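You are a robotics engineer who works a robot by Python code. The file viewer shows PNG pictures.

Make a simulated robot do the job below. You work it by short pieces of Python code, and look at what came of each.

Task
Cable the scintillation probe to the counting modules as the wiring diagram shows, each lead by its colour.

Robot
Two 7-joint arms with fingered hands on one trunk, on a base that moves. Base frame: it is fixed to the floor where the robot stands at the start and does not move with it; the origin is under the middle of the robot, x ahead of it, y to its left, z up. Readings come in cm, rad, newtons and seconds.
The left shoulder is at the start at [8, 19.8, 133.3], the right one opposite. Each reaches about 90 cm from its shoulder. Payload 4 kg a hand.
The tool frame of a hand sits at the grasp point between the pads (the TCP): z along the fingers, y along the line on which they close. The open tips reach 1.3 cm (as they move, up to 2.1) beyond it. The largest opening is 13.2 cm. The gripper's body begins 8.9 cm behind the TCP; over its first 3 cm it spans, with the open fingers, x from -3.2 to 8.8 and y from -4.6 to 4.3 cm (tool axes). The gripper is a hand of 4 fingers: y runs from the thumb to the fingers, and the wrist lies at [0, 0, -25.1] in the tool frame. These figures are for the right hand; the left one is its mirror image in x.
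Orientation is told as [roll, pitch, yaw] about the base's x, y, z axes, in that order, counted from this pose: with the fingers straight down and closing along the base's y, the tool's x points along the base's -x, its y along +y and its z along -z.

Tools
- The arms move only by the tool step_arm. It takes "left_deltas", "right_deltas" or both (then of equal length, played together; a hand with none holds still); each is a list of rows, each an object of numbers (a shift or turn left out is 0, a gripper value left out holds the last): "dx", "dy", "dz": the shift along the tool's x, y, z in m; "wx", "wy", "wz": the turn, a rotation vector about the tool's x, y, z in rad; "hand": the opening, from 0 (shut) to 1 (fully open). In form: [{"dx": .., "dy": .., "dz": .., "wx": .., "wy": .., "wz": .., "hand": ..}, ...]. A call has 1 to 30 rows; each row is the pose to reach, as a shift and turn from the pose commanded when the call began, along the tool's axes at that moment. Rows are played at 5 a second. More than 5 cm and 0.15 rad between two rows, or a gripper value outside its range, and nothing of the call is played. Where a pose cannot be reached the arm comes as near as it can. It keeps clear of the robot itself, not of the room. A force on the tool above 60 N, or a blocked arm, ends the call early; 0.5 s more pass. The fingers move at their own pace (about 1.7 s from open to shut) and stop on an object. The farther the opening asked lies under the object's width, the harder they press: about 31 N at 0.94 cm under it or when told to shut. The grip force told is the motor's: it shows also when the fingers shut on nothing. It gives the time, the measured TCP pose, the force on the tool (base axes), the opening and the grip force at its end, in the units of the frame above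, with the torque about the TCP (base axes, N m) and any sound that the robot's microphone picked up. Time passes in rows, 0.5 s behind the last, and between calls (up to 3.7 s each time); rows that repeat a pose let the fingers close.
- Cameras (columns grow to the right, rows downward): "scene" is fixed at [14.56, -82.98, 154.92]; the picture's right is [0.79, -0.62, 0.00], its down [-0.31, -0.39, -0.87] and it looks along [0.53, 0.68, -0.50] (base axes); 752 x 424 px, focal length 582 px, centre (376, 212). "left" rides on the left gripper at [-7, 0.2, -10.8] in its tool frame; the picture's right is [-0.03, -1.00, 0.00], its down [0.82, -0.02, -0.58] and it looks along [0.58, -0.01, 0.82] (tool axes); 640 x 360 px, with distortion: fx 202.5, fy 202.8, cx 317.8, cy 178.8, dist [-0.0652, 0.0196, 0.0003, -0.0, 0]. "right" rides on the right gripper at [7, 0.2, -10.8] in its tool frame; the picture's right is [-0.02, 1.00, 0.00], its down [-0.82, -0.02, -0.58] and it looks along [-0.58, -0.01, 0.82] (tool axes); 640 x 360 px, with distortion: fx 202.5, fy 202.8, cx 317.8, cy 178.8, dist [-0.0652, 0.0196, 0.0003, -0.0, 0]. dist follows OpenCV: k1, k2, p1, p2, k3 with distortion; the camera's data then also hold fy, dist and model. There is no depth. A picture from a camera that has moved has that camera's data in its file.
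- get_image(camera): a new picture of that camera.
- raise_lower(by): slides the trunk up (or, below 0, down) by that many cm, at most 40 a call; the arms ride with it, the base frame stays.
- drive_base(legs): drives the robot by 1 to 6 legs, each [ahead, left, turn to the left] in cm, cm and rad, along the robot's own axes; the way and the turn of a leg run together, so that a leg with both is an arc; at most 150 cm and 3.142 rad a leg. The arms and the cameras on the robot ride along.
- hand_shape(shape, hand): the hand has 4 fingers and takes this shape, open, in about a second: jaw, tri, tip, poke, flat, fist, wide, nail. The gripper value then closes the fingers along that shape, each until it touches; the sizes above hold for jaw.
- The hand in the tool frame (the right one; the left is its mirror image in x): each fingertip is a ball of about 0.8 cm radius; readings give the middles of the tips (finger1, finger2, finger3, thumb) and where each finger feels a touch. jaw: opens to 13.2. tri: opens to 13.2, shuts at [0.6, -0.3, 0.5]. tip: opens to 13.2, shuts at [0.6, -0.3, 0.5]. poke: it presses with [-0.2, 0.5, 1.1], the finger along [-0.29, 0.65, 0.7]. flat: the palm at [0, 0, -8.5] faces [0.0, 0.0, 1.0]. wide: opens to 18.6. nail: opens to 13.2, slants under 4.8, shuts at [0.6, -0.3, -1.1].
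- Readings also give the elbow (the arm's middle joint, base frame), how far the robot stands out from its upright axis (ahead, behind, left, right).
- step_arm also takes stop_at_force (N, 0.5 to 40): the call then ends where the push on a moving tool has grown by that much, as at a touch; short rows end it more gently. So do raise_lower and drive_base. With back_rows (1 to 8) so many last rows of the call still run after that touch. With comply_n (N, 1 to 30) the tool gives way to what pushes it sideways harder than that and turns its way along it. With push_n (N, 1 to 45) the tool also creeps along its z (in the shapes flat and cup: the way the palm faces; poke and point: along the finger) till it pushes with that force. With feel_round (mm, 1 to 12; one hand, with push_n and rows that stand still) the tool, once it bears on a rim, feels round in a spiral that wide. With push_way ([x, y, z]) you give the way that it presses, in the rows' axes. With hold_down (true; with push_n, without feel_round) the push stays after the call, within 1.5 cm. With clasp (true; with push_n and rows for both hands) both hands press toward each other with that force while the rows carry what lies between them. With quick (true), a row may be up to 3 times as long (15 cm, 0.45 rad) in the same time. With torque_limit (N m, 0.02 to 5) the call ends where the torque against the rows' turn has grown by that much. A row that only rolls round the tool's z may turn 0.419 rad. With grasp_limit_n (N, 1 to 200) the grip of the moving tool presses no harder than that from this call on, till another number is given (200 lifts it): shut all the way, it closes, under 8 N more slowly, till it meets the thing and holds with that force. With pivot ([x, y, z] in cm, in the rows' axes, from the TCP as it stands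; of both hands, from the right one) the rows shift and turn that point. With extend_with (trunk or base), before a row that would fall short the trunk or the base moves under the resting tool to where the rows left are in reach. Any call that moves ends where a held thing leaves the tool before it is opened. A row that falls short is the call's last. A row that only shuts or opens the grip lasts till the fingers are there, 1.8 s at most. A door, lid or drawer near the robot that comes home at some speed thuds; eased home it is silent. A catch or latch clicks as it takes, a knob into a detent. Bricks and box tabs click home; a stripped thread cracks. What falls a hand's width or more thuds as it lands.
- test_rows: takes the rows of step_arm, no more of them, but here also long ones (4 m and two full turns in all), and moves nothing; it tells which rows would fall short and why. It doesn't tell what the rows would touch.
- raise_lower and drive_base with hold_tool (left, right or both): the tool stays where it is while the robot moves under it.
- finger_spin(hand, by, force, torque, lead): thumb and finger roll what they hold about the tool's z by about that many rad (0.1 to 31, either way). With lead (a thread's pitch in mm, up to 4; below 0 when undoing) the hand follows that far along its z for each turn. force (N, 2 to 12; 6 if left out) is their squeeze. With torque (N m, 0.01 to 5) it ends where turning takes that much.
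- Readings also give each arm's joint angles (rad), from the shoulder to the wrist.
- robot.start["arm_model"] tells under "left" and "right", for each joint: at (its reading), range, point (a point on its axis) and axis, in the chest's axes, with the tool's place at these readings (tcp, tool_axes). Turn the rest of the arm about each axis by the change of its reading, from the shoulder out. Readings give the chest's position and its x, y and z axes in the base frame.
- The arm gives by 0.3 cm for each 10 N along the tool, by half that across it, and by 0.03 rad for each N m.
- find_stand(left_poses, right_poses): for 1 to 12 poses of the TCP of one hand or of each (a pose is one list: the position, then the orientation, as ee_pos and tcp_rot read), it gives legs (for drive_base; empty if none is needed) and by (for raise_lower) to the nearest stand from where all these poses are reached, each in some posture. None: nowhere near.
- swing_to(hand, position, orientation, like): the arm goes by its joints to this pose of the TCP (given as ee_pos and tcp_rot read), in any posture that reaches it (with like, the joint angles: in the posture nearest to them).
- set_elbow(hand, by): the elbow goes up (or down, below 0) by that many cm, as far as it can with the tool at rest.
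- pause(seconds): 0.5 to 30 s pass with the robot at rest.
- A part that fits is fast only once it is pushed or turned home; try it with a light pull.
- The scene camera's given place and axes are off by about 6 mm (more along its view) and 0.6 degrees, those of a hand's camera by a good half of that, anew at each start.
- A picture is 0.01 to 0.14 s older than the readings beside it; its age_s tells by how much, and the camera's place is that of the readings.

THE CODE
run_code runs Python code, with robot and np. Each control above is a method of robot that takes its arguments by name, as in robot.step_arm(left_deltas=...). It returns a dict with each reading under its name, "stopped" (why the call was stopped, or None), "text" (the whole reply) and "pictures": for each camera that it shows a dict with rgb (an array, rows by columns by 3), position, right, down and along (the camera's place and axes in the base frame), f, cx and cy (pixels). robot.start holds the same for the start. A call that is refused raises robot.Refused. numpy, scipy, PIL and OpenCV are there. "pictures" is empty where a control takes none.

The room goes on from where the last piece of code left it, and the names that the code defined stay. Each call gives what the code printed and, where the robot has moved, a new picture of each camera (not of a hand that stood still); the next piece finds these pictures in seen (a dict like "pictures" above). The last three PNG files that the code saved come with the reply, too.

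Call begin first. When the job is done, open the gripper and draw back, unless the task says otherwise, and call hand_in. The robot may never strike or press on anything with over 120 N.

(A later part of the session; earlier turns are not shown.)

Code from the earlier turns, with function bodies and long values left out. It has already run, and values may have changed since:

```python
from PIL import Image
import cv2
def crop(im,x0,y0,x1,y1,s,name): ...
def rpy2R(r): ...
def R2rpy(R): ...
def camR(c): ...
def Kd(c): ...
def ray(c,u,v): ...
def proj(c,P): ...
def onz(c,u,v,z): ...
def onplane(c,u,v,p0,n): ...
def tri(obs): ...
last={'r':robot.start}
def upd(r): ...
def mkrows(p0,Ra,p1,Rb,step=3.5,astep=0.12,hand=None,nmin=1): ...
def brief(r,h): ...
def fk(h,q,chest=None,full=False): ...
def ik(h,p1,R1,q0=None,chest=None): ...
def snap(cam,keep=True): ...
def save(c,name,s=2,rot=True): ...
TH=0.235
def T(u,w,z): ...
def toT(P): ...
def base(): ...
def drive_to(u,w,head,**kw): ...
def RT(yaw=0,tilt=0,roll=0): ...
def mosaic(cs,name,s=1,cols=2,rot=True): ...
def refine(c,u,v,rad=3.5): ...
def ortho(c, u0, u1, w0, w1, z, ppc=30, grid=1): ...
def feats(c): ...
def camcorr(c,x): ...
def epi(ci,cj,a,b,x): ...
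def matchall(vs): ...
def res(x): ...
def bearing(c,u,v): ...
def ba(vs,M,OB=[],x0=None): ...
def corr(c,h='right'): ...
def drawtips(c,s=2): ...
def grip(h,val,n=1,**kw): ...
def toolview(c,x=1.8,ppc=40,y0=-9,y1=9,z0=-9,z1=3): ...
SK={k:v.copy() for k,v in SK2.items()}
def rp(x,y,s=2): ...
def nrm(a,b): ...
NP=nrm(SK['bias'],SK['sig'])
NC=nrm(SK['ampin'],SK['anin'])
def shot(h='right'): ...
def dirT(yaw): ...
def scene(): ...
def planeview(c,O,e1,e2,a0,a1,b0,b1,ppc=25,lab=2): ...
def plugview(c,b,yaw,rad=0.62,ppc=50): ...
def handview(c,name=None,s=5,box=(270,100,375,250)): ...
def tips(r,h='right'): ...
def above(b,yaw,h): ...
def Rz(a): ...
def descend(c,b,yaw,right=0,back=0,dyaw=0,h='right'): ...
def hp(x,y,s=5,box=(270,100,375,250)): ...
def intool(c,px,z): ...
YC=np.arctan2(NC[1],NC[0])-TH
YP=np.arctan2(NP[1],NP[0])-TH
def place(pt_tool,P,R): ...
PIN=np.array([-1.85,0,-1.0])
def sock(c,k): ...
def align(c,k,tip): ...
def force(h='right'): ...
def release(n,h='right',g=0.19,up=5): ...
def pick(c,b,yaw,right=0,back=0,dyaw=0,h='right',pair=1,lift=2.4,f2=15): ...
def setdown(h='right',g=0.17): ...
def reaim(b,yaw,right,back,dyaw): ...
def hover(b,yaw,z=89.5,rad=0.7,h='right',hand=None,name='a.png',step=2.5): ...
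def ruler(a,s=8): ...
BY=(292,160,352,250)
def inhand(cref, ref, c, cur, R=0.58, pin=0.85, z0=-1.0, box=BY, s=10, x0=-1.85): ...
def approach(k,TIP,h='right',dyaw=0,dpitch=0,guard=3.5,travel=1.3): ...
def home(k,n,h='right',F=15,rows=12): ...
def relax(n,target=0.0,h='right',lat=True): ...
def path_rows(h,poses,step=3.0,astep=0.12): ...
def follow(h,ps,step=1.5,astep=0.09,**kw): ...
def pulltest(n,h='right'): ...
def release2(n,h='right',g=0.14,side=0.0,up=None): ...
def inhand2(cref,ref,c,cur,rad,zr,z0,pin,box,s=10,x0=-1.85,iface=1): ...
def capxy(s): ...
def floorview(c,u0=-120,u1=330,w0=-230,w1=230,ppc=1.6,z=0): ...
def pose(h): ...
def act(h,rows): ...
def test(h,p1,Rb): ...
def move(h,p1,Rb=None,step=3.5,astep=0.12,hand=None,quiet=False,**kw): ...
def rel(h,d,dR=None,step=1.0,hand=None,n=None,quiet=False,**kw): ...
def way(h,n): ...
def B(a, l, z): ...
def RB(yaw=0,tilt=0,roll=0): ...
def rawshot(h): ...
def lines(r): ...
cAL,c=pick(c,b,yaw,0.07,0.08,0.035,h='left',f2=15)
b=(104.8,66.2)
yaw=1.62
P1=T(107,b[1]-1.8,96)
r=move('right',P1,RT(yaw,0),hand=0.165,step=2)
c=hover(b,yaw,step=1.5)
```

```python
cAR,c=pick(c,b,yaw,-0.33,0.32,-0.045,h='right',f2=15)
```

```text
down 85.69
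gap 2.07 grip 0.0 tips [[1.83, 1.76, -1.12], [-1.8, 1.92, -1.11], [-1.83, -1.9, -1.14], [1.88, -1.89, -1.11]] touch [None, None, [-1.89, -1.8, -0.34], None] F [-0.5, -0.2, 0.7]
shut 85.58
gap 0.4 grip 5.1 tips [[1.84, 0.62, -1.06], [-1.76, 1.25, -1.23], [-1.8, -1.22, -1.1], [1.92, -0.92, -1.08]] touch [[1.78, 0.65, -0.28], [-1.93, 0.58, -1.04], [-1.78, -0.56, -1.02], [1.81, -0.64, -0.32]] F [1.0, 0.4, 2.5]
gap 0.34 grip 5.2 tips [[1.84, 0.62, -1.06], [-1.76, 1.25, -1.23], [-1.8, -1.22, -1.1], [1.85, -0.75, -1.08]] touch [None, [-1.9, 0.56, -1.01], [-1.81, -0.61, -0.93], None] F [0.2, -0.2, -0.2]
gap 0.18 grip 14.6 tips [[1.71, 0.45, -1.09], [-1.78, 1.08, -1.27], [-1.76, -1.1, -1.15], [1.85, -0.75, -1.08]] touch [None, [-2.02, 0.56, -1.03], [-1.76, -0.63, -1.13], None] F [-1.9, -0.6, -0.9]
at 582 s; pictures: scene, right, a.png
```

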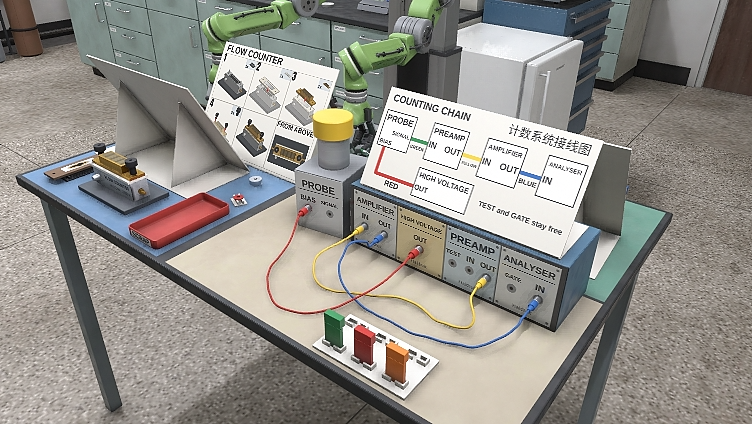

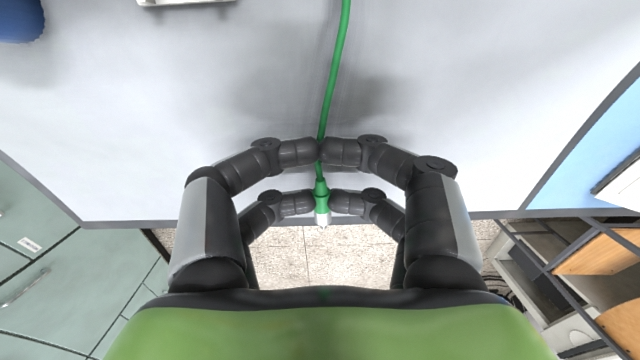

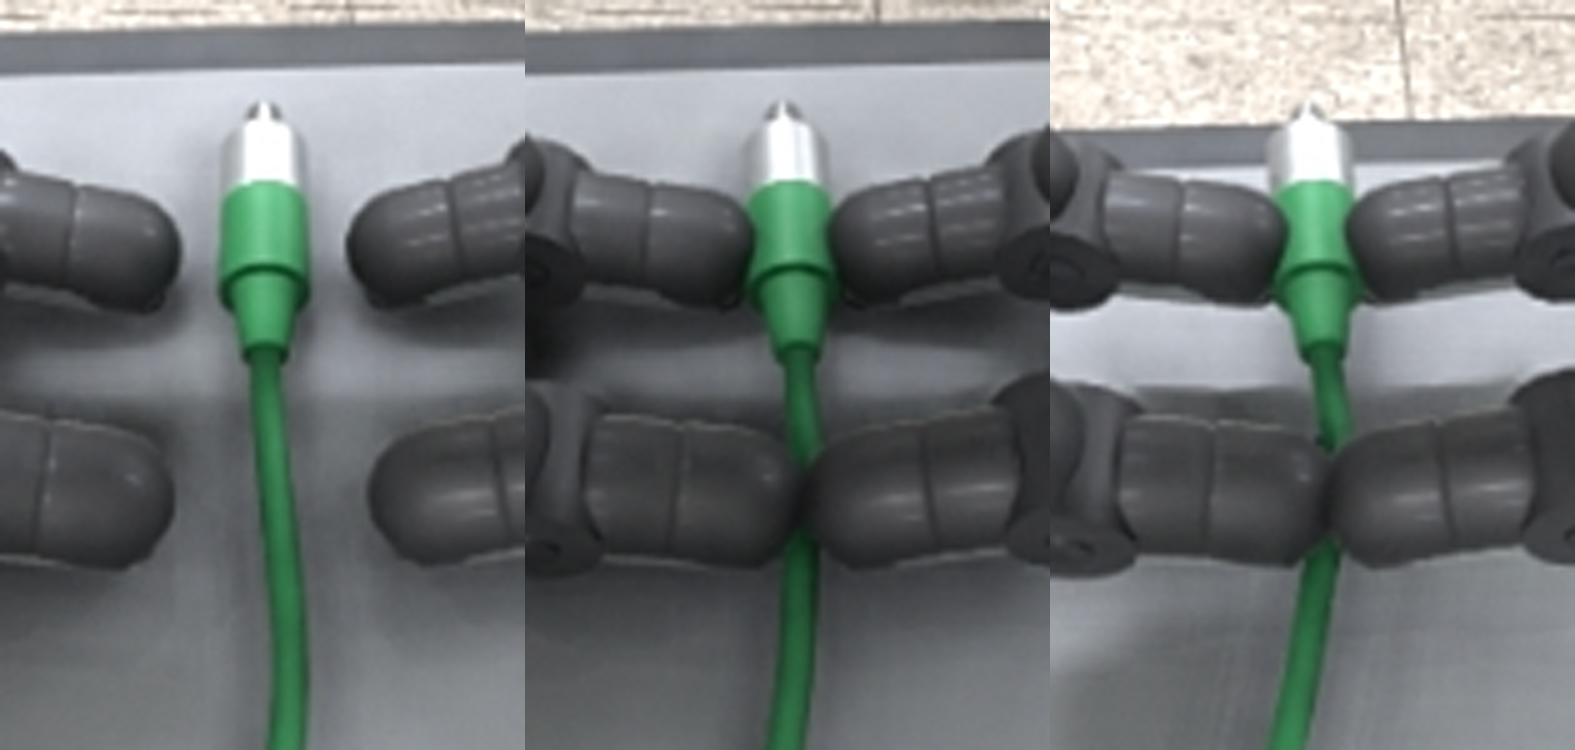

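```python
def both(PL,RL_,PR,RR,step=2.0,astep=0.1,dry=False,**kw):
    (pl_,Rl),(pr_,Rr)=pose('left'),pose('right')
    RL_=Rl if RL_ is None else RL_; RR=Rr if RR is None else RR
    n=max(len(mkrows(pl_,Rl,PL,RL_,step,astep)),len(mkrows(pr_,Rr,PR,RR,step,astep)))
    L=act('left',mkrows(pl_,Rl,PL,RL_,step,astep,None,n)); R_=mkrows(pr_,Rr,PR,RR,step,astep,None,n)
    t=robot.test_rows(left_deltas=L,right_deltas=R_)['text']
    if dry or 'fall short' in t: print(n,[l[:260] for l in t.split('\n') if 'fingertips' not in l]); return None
    r=upd(robot.step_arm(left_deltas=L,right_deltas=R_,**kw)); lines(r)
    for h in ('left','right'): print(h,toT(r[h+'_ee_pos']),'F',r[h+'_contact_force'],'touch',r.get(h+'_touch'),r[h+'_joint angles'])
    return r
r=both(pose('left')[0]+T(0.5,1.0,6),None,pose('right')[0]+T(0.5,-1.0,6),None,step=1.2)
r=both(pose('left')[0]+T(2.0,0.5,11),None,pose('right')[0]+T(3,-0.5,11),None,step=1.5)
print(r['stands out'])
```

```text
left [106.32  11.96  94.06] F [0.2, 0.7, 0.2] touch [None, [1.8, 0.57, -0.95], [1.87, -0.55, -1.13], None] [0.112, 0.173, 0.593, 1.07, 2.288, 2.321, 2.178]
right [104.92  63.17  93.92] F [0.0, -0.4, 0.2] touch [None, [-1.91, 0.59, -0.99], [-1.8, -0.56, -1.12], None] [0.129, 0.098, 0.99, 0.59, 0.696, -2.059, 0.555]
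left [108.51  12.68 104.84] F [-0.4, 0.5, -0.8] touch [None, [1.8, 0.61, -0.99], [1.77, -0.45, -1.0], None] [0.105, 0.003, 1.012, 0.984, 2.026, 2.663, 1.923]
right [107.98  62.61 104.97] F [-0.4, 0.5, 0.5] touch [None, [-1.86, 0.49, -0.99], [-1.77, -0.66, -1.14], None] [0.126, -0.066, 1.264, 0.702, 0.934, -2.431, 0.798]
[60.3, 27.5, 29.8, 31.6]
at 587 s; pictures: scene, right, left
```

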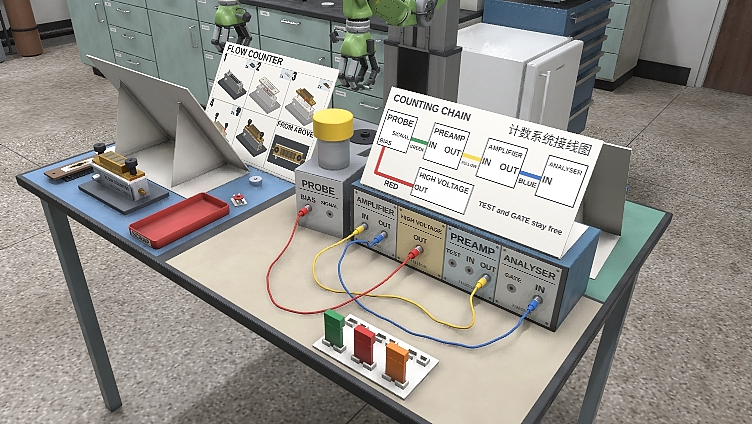

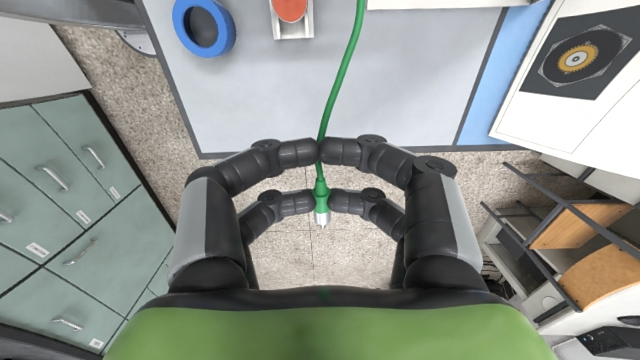

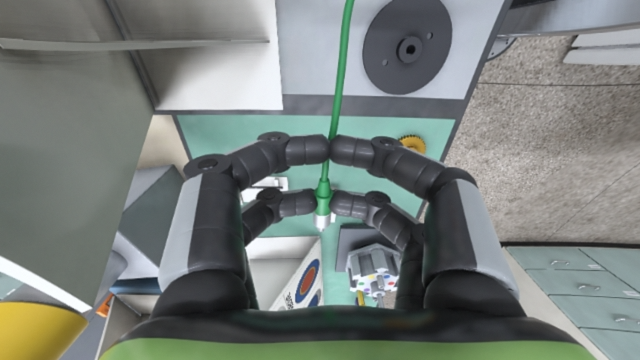

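```python
r=drive_to(186,37,np.pi); lines(r)
r=both(B(47,19,106),RB(1.0,0.05),B(47,-19,106),RB(-1.0,0.05),step=1.0,astep=0.06)
if r: print(r['stands out'])
```

```text
base [186.55  37.14] head -3.139 stopped None t 589.5
left [139.47  18.16 105.83] F [0.5, 0.4, -0.5] touch [None, [1.84, 0.54, -1.06], [1.81, -0.6, -0.98], None] [-0.051, -0.41, 1.374, 1.051, 1.998, 2.641, 1.51]
right [139.29  56.09 105.84] F [-1.0, 1.0, 0.2] touch [None, [-1.93, 0.53, -1.03], [-1.81, -0.57, -1.02], None] [-0.042, -0.438, 1.442, 0.979, 0.988, -2.567, 0.489]
[54.0, 27.5, 27.5, 27.5]
at 593 s; pictures: scene, right, left
```

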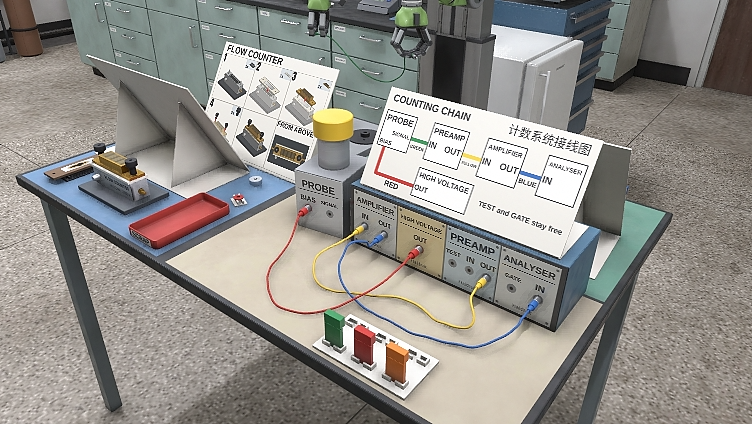

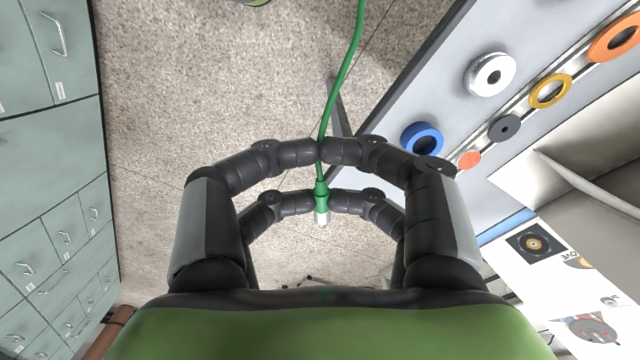

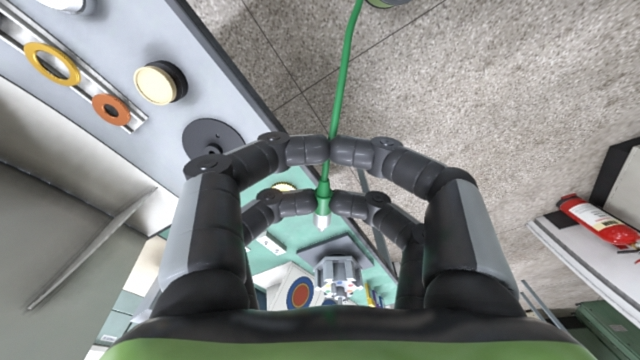

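```python
def chk(r):
    lines(r); print('   touch',r.get('left_touch'),r.get('right_touch')); return not r['stopped']
r=drive_to(186.5,37,-np.pi/2)
if chk(r): r=drive_to(183,-40,-np.pi/2)
if chk(r): r=drive_to(183,-108,-np.pi/2)
if chk(r): r=drive_to(183,-108,0)
chk(r)
```

```text
base [186.42  36.68] head -1.578 stopped None t 597.0
   touch [None, [1.83, 0.59, -0.98], [1.79, -0.5, -0.94], None] [None, [-1.9, 0.59, -1.04], [-1.79, -0.65, -0.99], None]
base [182.92 -39.91] head -1.565 stopped None t 602.4
   touch [None, [1.85, 0.65, -0.95], [1.82, -0.48, -1.0], None] [None, [-1.89, 0.59, -1.02], [-1.75, -0.68, -1.01], None]
base [ 181.98 -108.01] head -1.581 stopped None t 607.1
   touch [None, [1.76, 0.59, -0.99], [1.78, -0.45, -0.93], None] [None, [-1.94, 0.6, -0.94], [-1.85, -0.67, -1.0], None]
base [ 183.58 -107.99] head -0.003 stopped None t 611.8
   touch [None, [1.77, 0.59, -0.9], [1.78, -0.47, -1.05], None] [None, [-1.78, 0.61, -0.91], [-1.83, -0.44, -0.83], None]
at 612 s; pictures: scene, right, left
```

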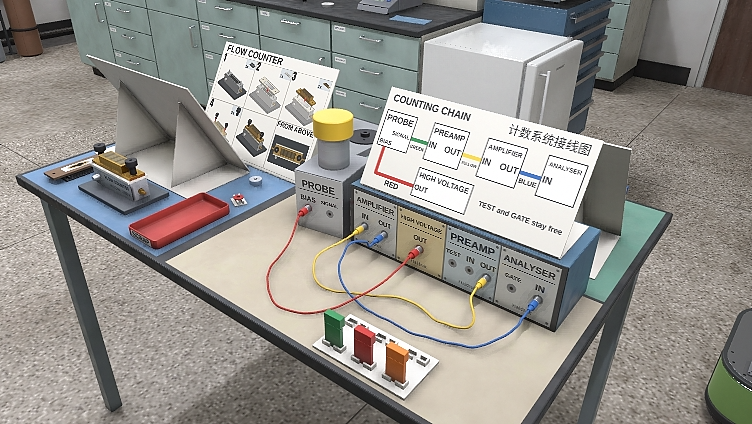

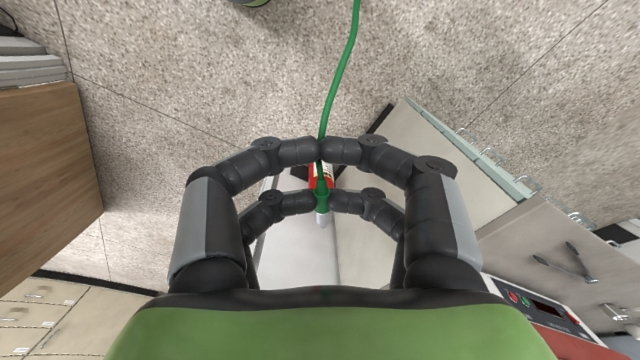

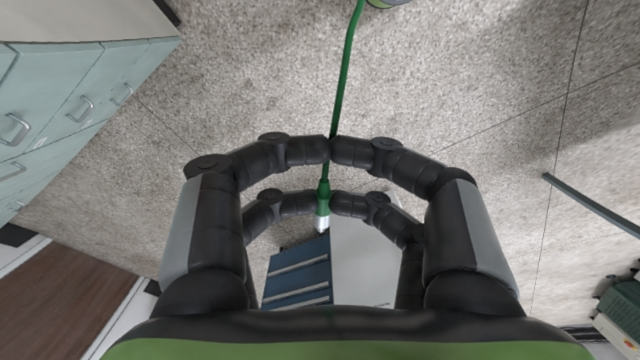

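```python
r=drive_to(90,-108,0)
if chk(r): r=drive_to(-9,-108,0)
if chk(r): r=drive_to(-9,-27,0)
chk(r)
for h in ('left','right'): print(h,toT(pose(h)[0]))
cl=shot('left');cr=shot('right')
Image.fromarray(np.hstack([handview(cAL,None,7,BY),handview(cl,None,7,BY),handview(cAR,None,7,BY),handview(cr,None,7,BY)])).save('a.png')
```

```text
base [  89.27 -108.44] head 0.005 stopped None t 616.6
   touch [None, [1.79, 0.62, -0.96], [1.83, -0.52, -1.02], None] [None, [-1.76, 0.66, -0.9], [-1.89, -0.54, -0.89], None]
base [  -8.62 -108.23] head 0.005 stopped None t 622.2
   touch [None, [1.85, 0.6, -1.01], [1.75, -0.56, -0.98], None] [None, [-1.84, 0.63, -0.93], [-1.79, -0.54, -0.89], None]
base [ -8.88 -26.17] head 0.009 stopped None t 642.1
   touch [None, [1.81, 0.64, -1.02], [1.77, -0.5, -0.99], None] [None, [-1.81, 0.56, -0.9], [-1.84, -0.49, -0.84], None]
left [ 37.84  -6.96 105.82]
right [ 38.22 -45.04 106.01]
at 642 s; pictures: scene, right, left, a.png
```

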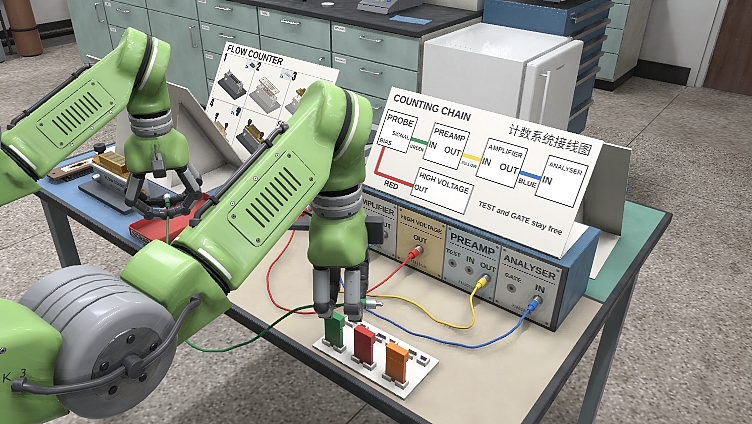

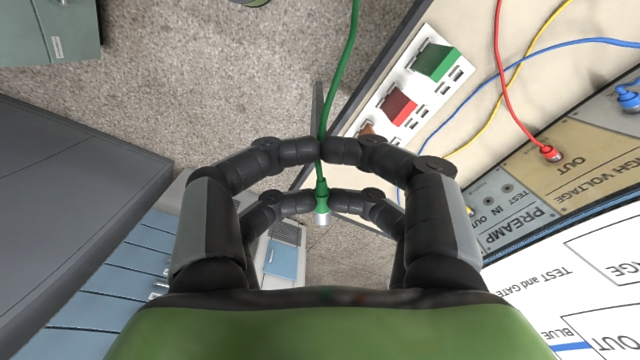

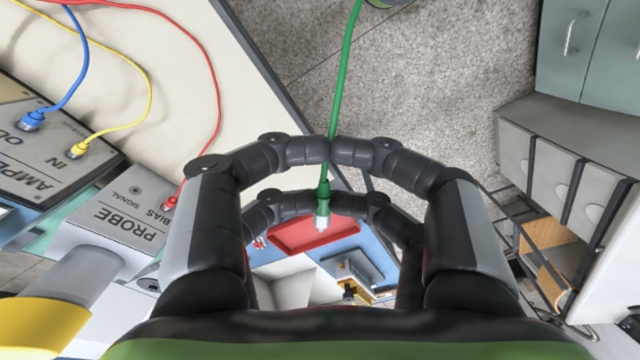

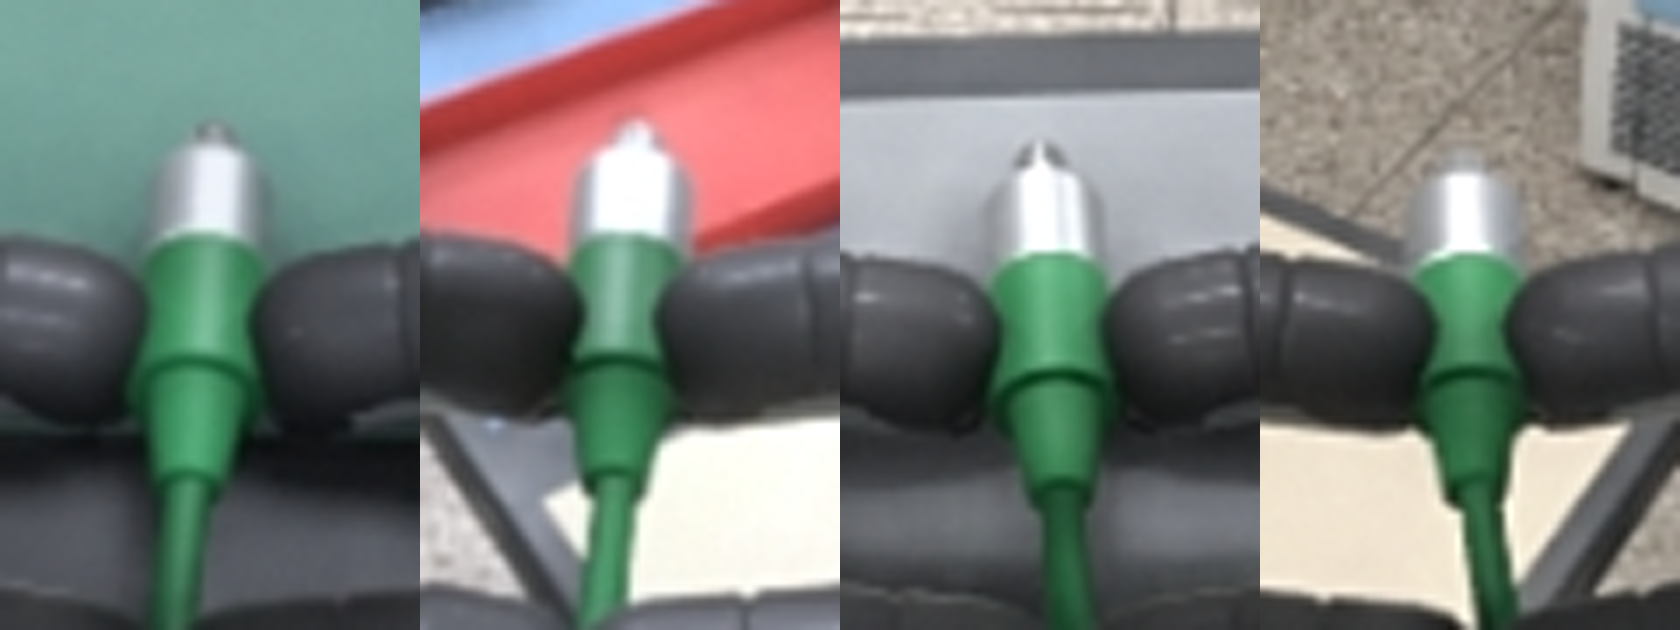

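```python
r=both(B(49,24.5,108),RB(1.25,0.08),B(49,-24.5,108),RB(-1.25,0.08),step=1.0,astep=0.06)
r=upd(robot.pause(seconds=1.5))
s=scene(); save(s,'a.png',2,False)
```

```text
left [ 40.02  -1.71 108.29] F [-0.9, -0.6, -0.9] touch [None, [1.78, 0.53, -1.03], [1.81, -0.51, -0.89], None] [0.066, -0.316, 1.428, 0.92, 1.936, 2.665, 1.597]
right [ 40.38 -50.6  108.01] F [-0.4, 0.8, -0.4] touch [None, [-1.83, 0.55, -0.88], [-1.78, -0.51, -0.87], None] [0.072, -0.344, 1.491, 0.853, 0.967, -2.578, 0.614]
at 646 s; pictures: scene, right, left, a.png
```

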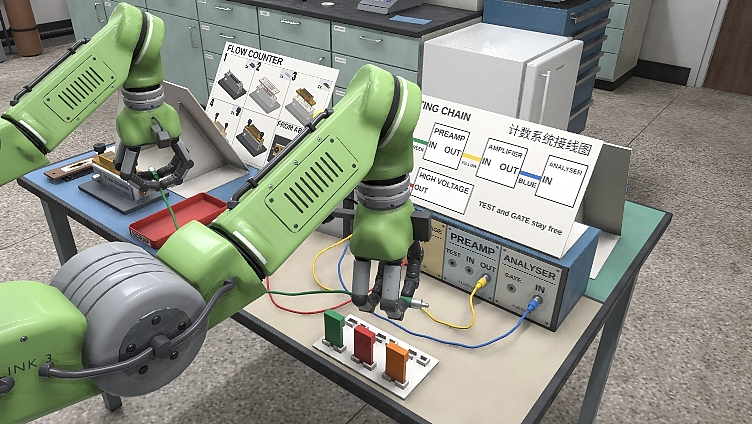

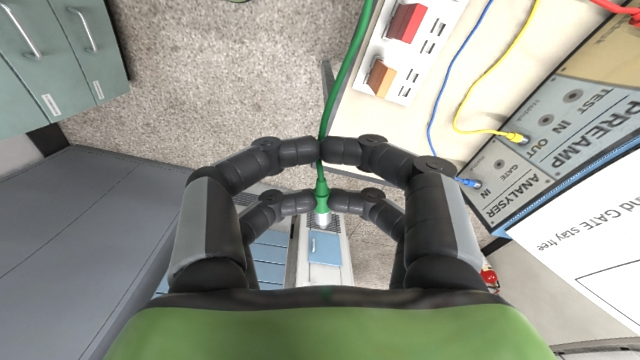

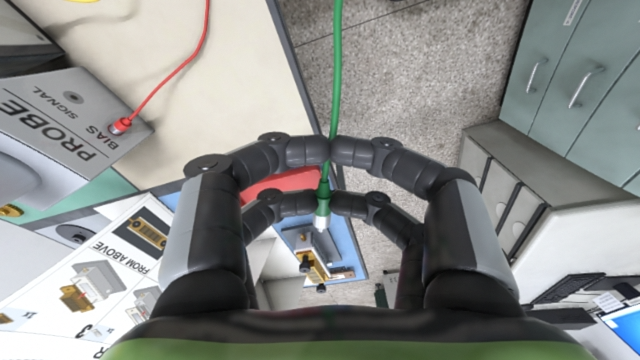

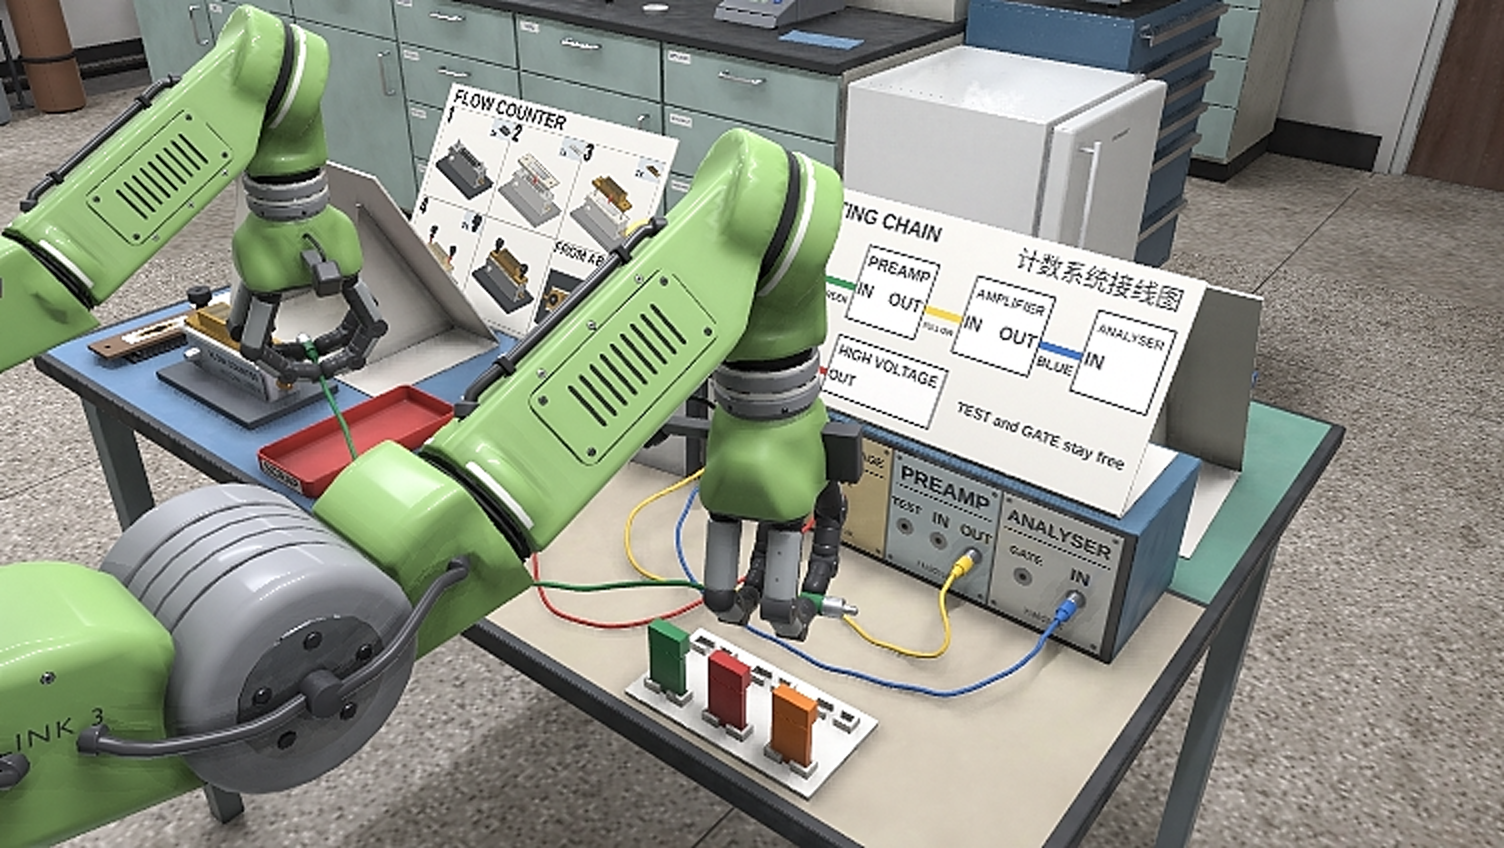

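```python
for h in ['left','right']:
    P,R=pose(h); print(h,toT(P))
```

```text
left [ 39.98  -1.7  108.31]
right [ 40.34 -50.58 108.02]
at 646 s; pictures: none, as the robot has not moved
```

```python
s=scene(); Image.fromarray(cv2.resize(s['rgb'],None,fx=2,fy=2,interpolation=cv2.INTER_CUBIC)).save('a.png')
cl=shot('left'); cr=shot('right')
Image.fromarray(np.vstack([cl['rgb'][::-1,::-1],cr['rgb'][::-1,::-1]])).resize((1280,1440)).save('b.png')
b=base(); print(toT([b[0],b[1],0]),b[2]-TH)
print(last['r']['text'])
```

```text
[ -8.88 -26.21   0.  ] 0.009000000000000008
time: 645.8
left_ee_pos: [39.28, 7.66, 108.31]
left_tcp_rot: [-0.005, 0.085, -1.652]
left_contact_force: [-0.2, 0.3, -1.2]
left_mean force: [0.1, -0.1, -0.12]
left_wrist_torque: [-0.05, 0.0, 0.0]
left_finger_gap: 0.07
left_grasp_force: 15.1
left_shape: nail
left_fingertips: [[-1.85, 0.46, -1.09], [1.77, 0.9, -1.21], [1.8, -1.17, -1.21], [-1.84, -0.79, -0.99]]
left_touch: [-, [1.81, 0.55, -1.0], [1.8, -0.41, -0.87], -]
left_joint angles: [0.066, -0.316, 1.428, 0.922, 1.936, 2.665, 1.595]
left_elbow: [11.3, -3.76, 122.95]
right_ee_pos: [51.01, -39.8, 108.02]
right_tcp_rot: [0.001, -0.078, -1.002]
right_contact_force: [0.0, 0.9, -0.1]
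right_mean force: [0.1, 0.11, -0.3]
right_wrist_torque: [-0.02, 0.0, 0.0]
right_finger_gap: 0.02
right_grasp_force: 14.9
right_shape: nail
right_fingertips: [[1.7, 0.64, -1.04], [-1.84, 1.02, -1.16], [-1.76, -1.1, -1.15], [1.81, -0.84, -1.03]]
right_touch: [-, [-1.8, 0.61, -0.89], [-1.88, -0.5, -0.98], -]
right_joint angles: [0.072, -0.344, 1.489, 0.855, 0.965, -2.576, 0.614]
right_elbow: [20.64, -43.2, 123.87]
trunk travel left (down, up): [-84.3, -0.3]
robot x, y, heading: [-2.53, -27.56, 0.244]
stands out: [56.1, 27.5, 28.9, 28.9]
chest position: [-2.33, -27.74, 143.28]
chest axes: [[0.971, 0.2389, -0.0021], [-0.2389, 0.9711, 0.0], [0.002, 0.0005, 1.0]]
stops so far: 1
at 646 s; pictures: a.png, b.png
```

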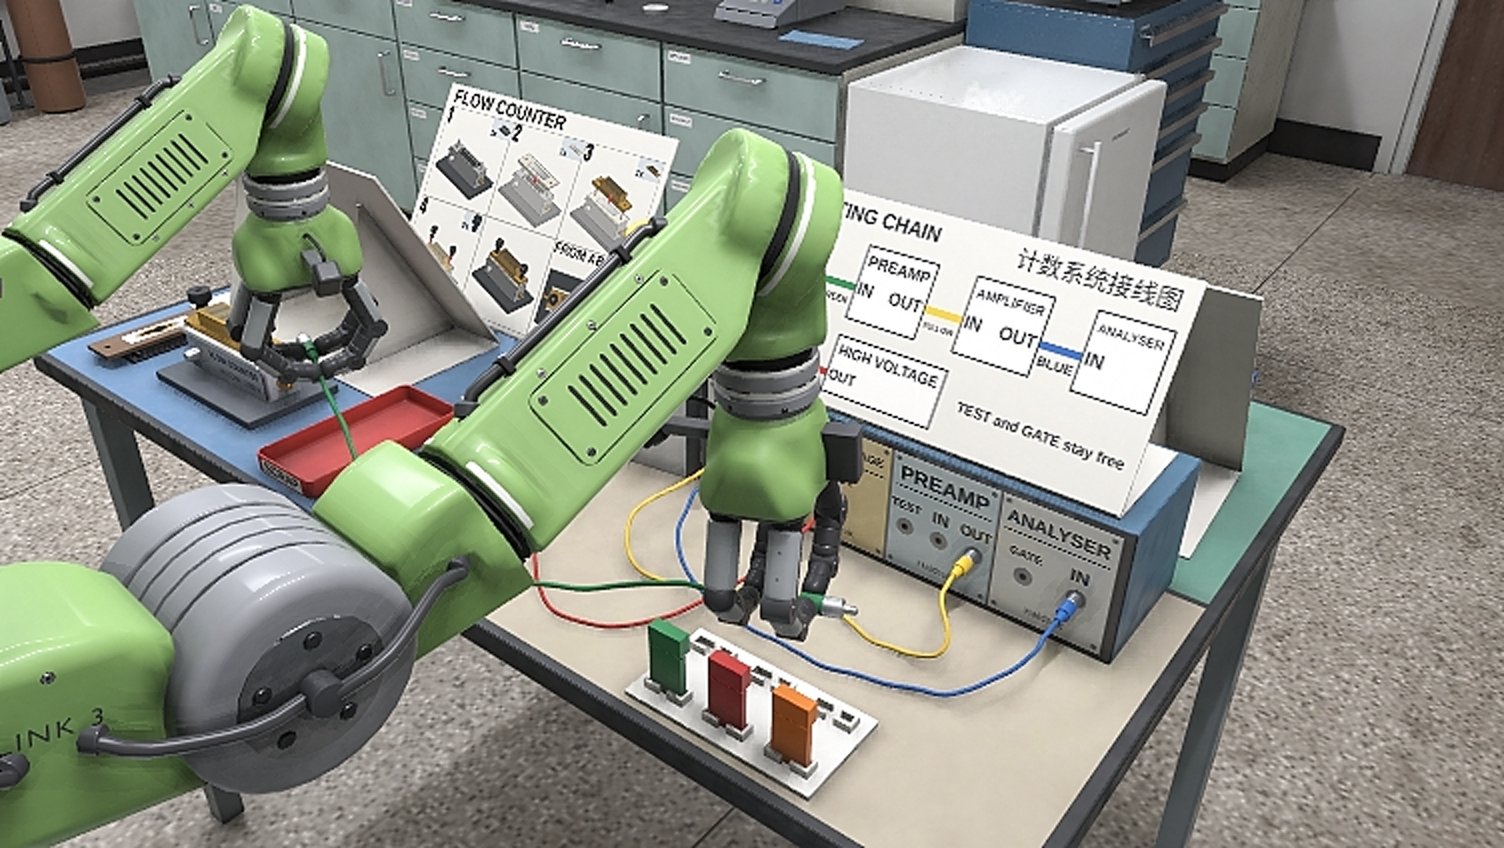

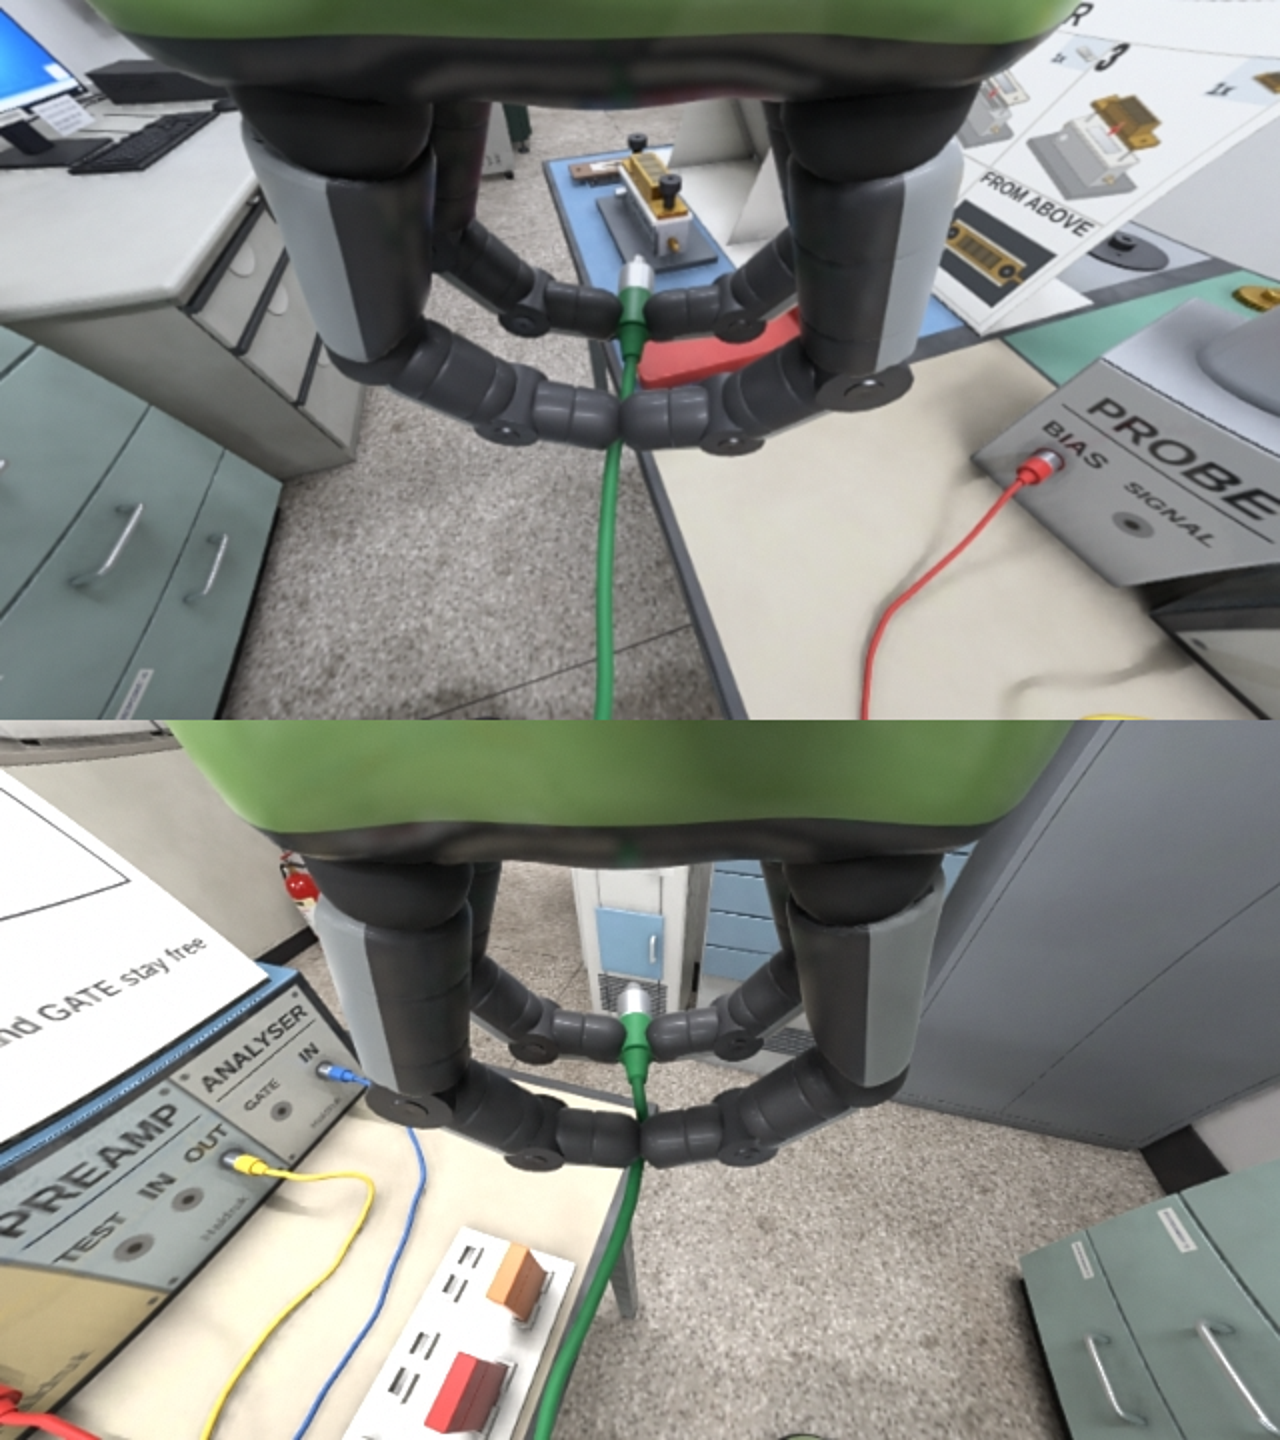

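```python
r=drive_to(10,-27,0)
for h in ['left','right']:
    P,R=pose(h); print(h,toT(P))
s=scene(); Image.fromarray(cv2.resize(s['rgb'],None,fx=2,fy=2,interpolation=cv2.INTER_CUBIC)).save('a.png')
cl=shot('left'); cr=shot('right')
Image.fromarray(np.hstack([cl['rgb'][::-1,::-1],cr['rgb'][::-1,::-1]])).save('b.png')
```

```text
base [ 10.19 -27.68] head 0.0 stopped None t 648.5
left [ 58.95  -2.8  108.4 ]
right [ 59.07 -51.9  108.12]
at 649 s; pictures: scene, right, left, a.png, b.png
```

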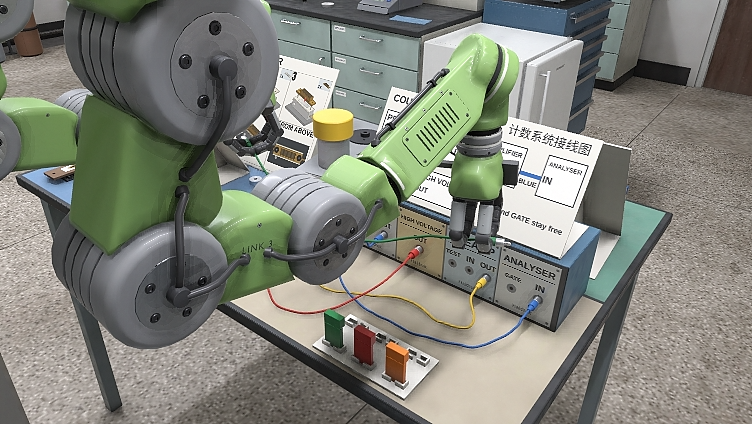

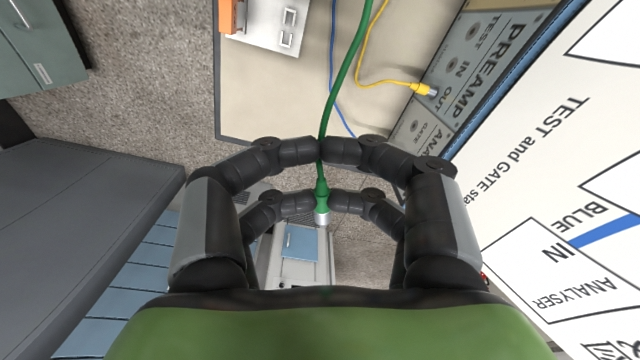

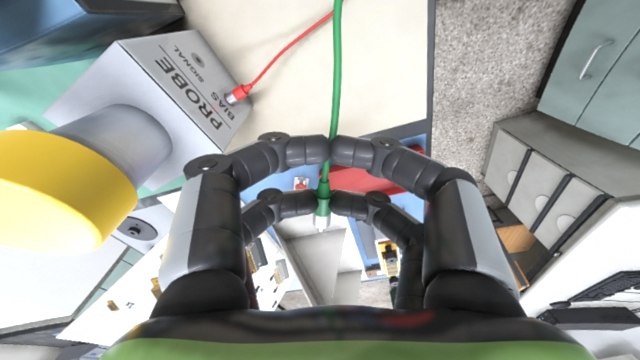

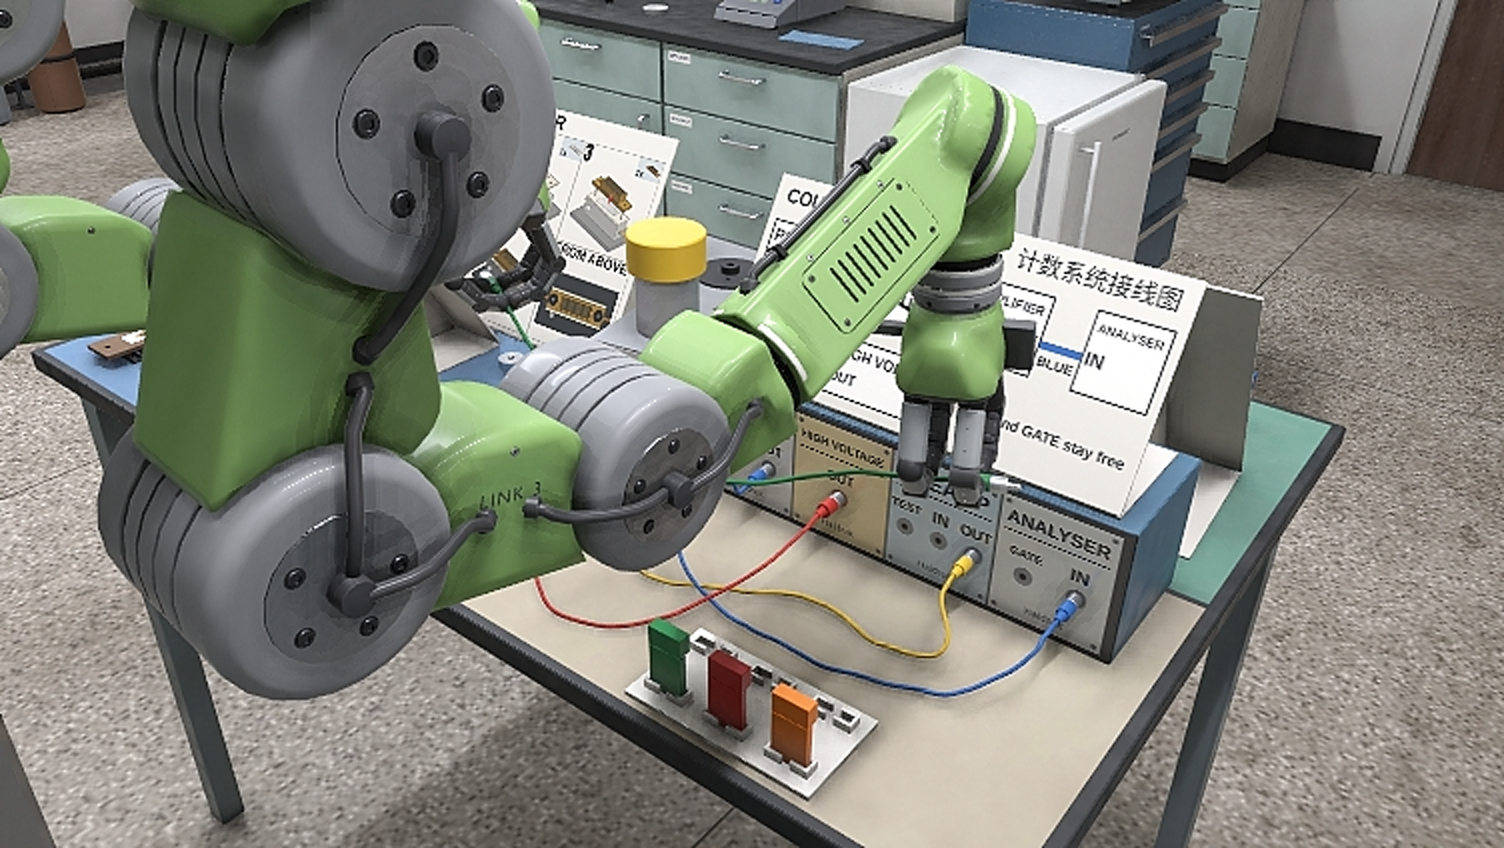

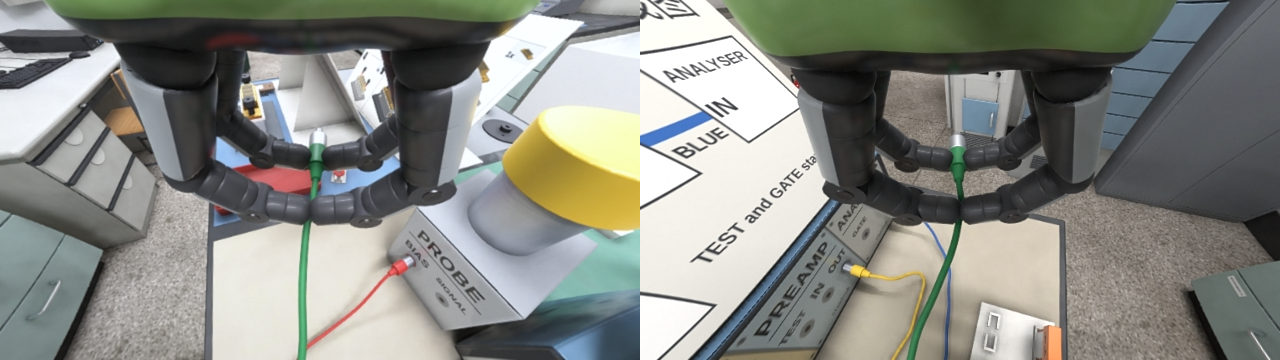

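```python
print(last['r']['chest position'])
both(T(61,-3.5,98),RT(1.1,0.05),T(61.5,-51.5,98),RT(-1.1,0.05),dry=True)
RfL=RT(YP,0.03); PfL=place(PIN,SK['sig']-4.5*NP,RfL); print(toT(PfL))
print(test('left',PfL,RfL)); print(test('left',PfL+2*NP,RfL))
RfR=RT(YC,0.03,-0.3); PfR=place(PIN,SK['prein']-4.5*NC,RfR); print(toT(PfR))
print(test('right',PfR,RfR)); print(test('right',PfR+2*NC,RfR))
```

```text
[16.06, -24.01, 143.29]
6 ['every row is in reach']
[ 66.19 -11.5   90.38]
every row is in reach
every row is in reach
[ 67.7  -44.03  90.38]
every row is in reach
every row is in reach
at 649 s; pictures: scene
```

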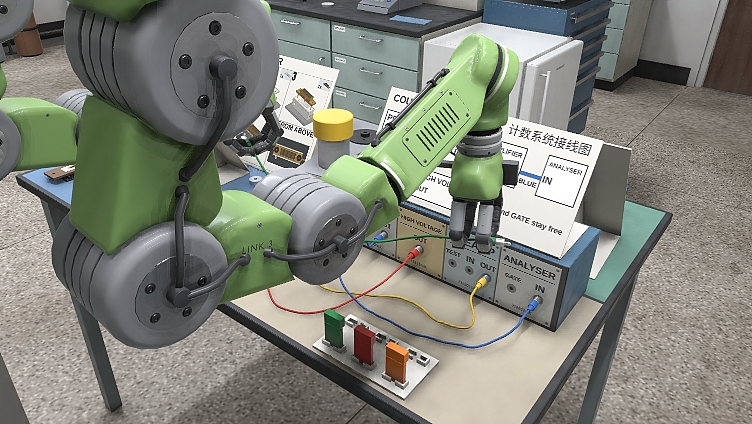

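```python
r=both(T(61,-3.5,98),RT(1.1,0.05),T(61.5,-51.5,98),RT(-1.1,0.05),step=1.2)
s=scene(); Image.fromarray(cv2.resize(s['rgb'][150:424,200:620],None,fx=3,fy=3,interpolation=cv2.INTER_CUBIC)).save('a.png')
```

```text
left [61.35 -3.59 98.14] F [0.7, 0.6, 0.5] touch [None, [1.8, 0.57, -1.06], [1.87, -0.52, -0.96], None] [0.068, -0.159, 0.984, 1.038, 2.241, 2.321, 1.742]
right [ 61.49 -51.37  98.26] F [-0.4, -0.7, 0.6] touch [None, [-1.9, 0.63, -0.91], [-1.86, -0.53, -0.91], None] [0.075, -0.182, 1.101, 0.897, 0.766, -2.251, 0.25]
at 651 s; pictures: scene, right, left, a.png
```

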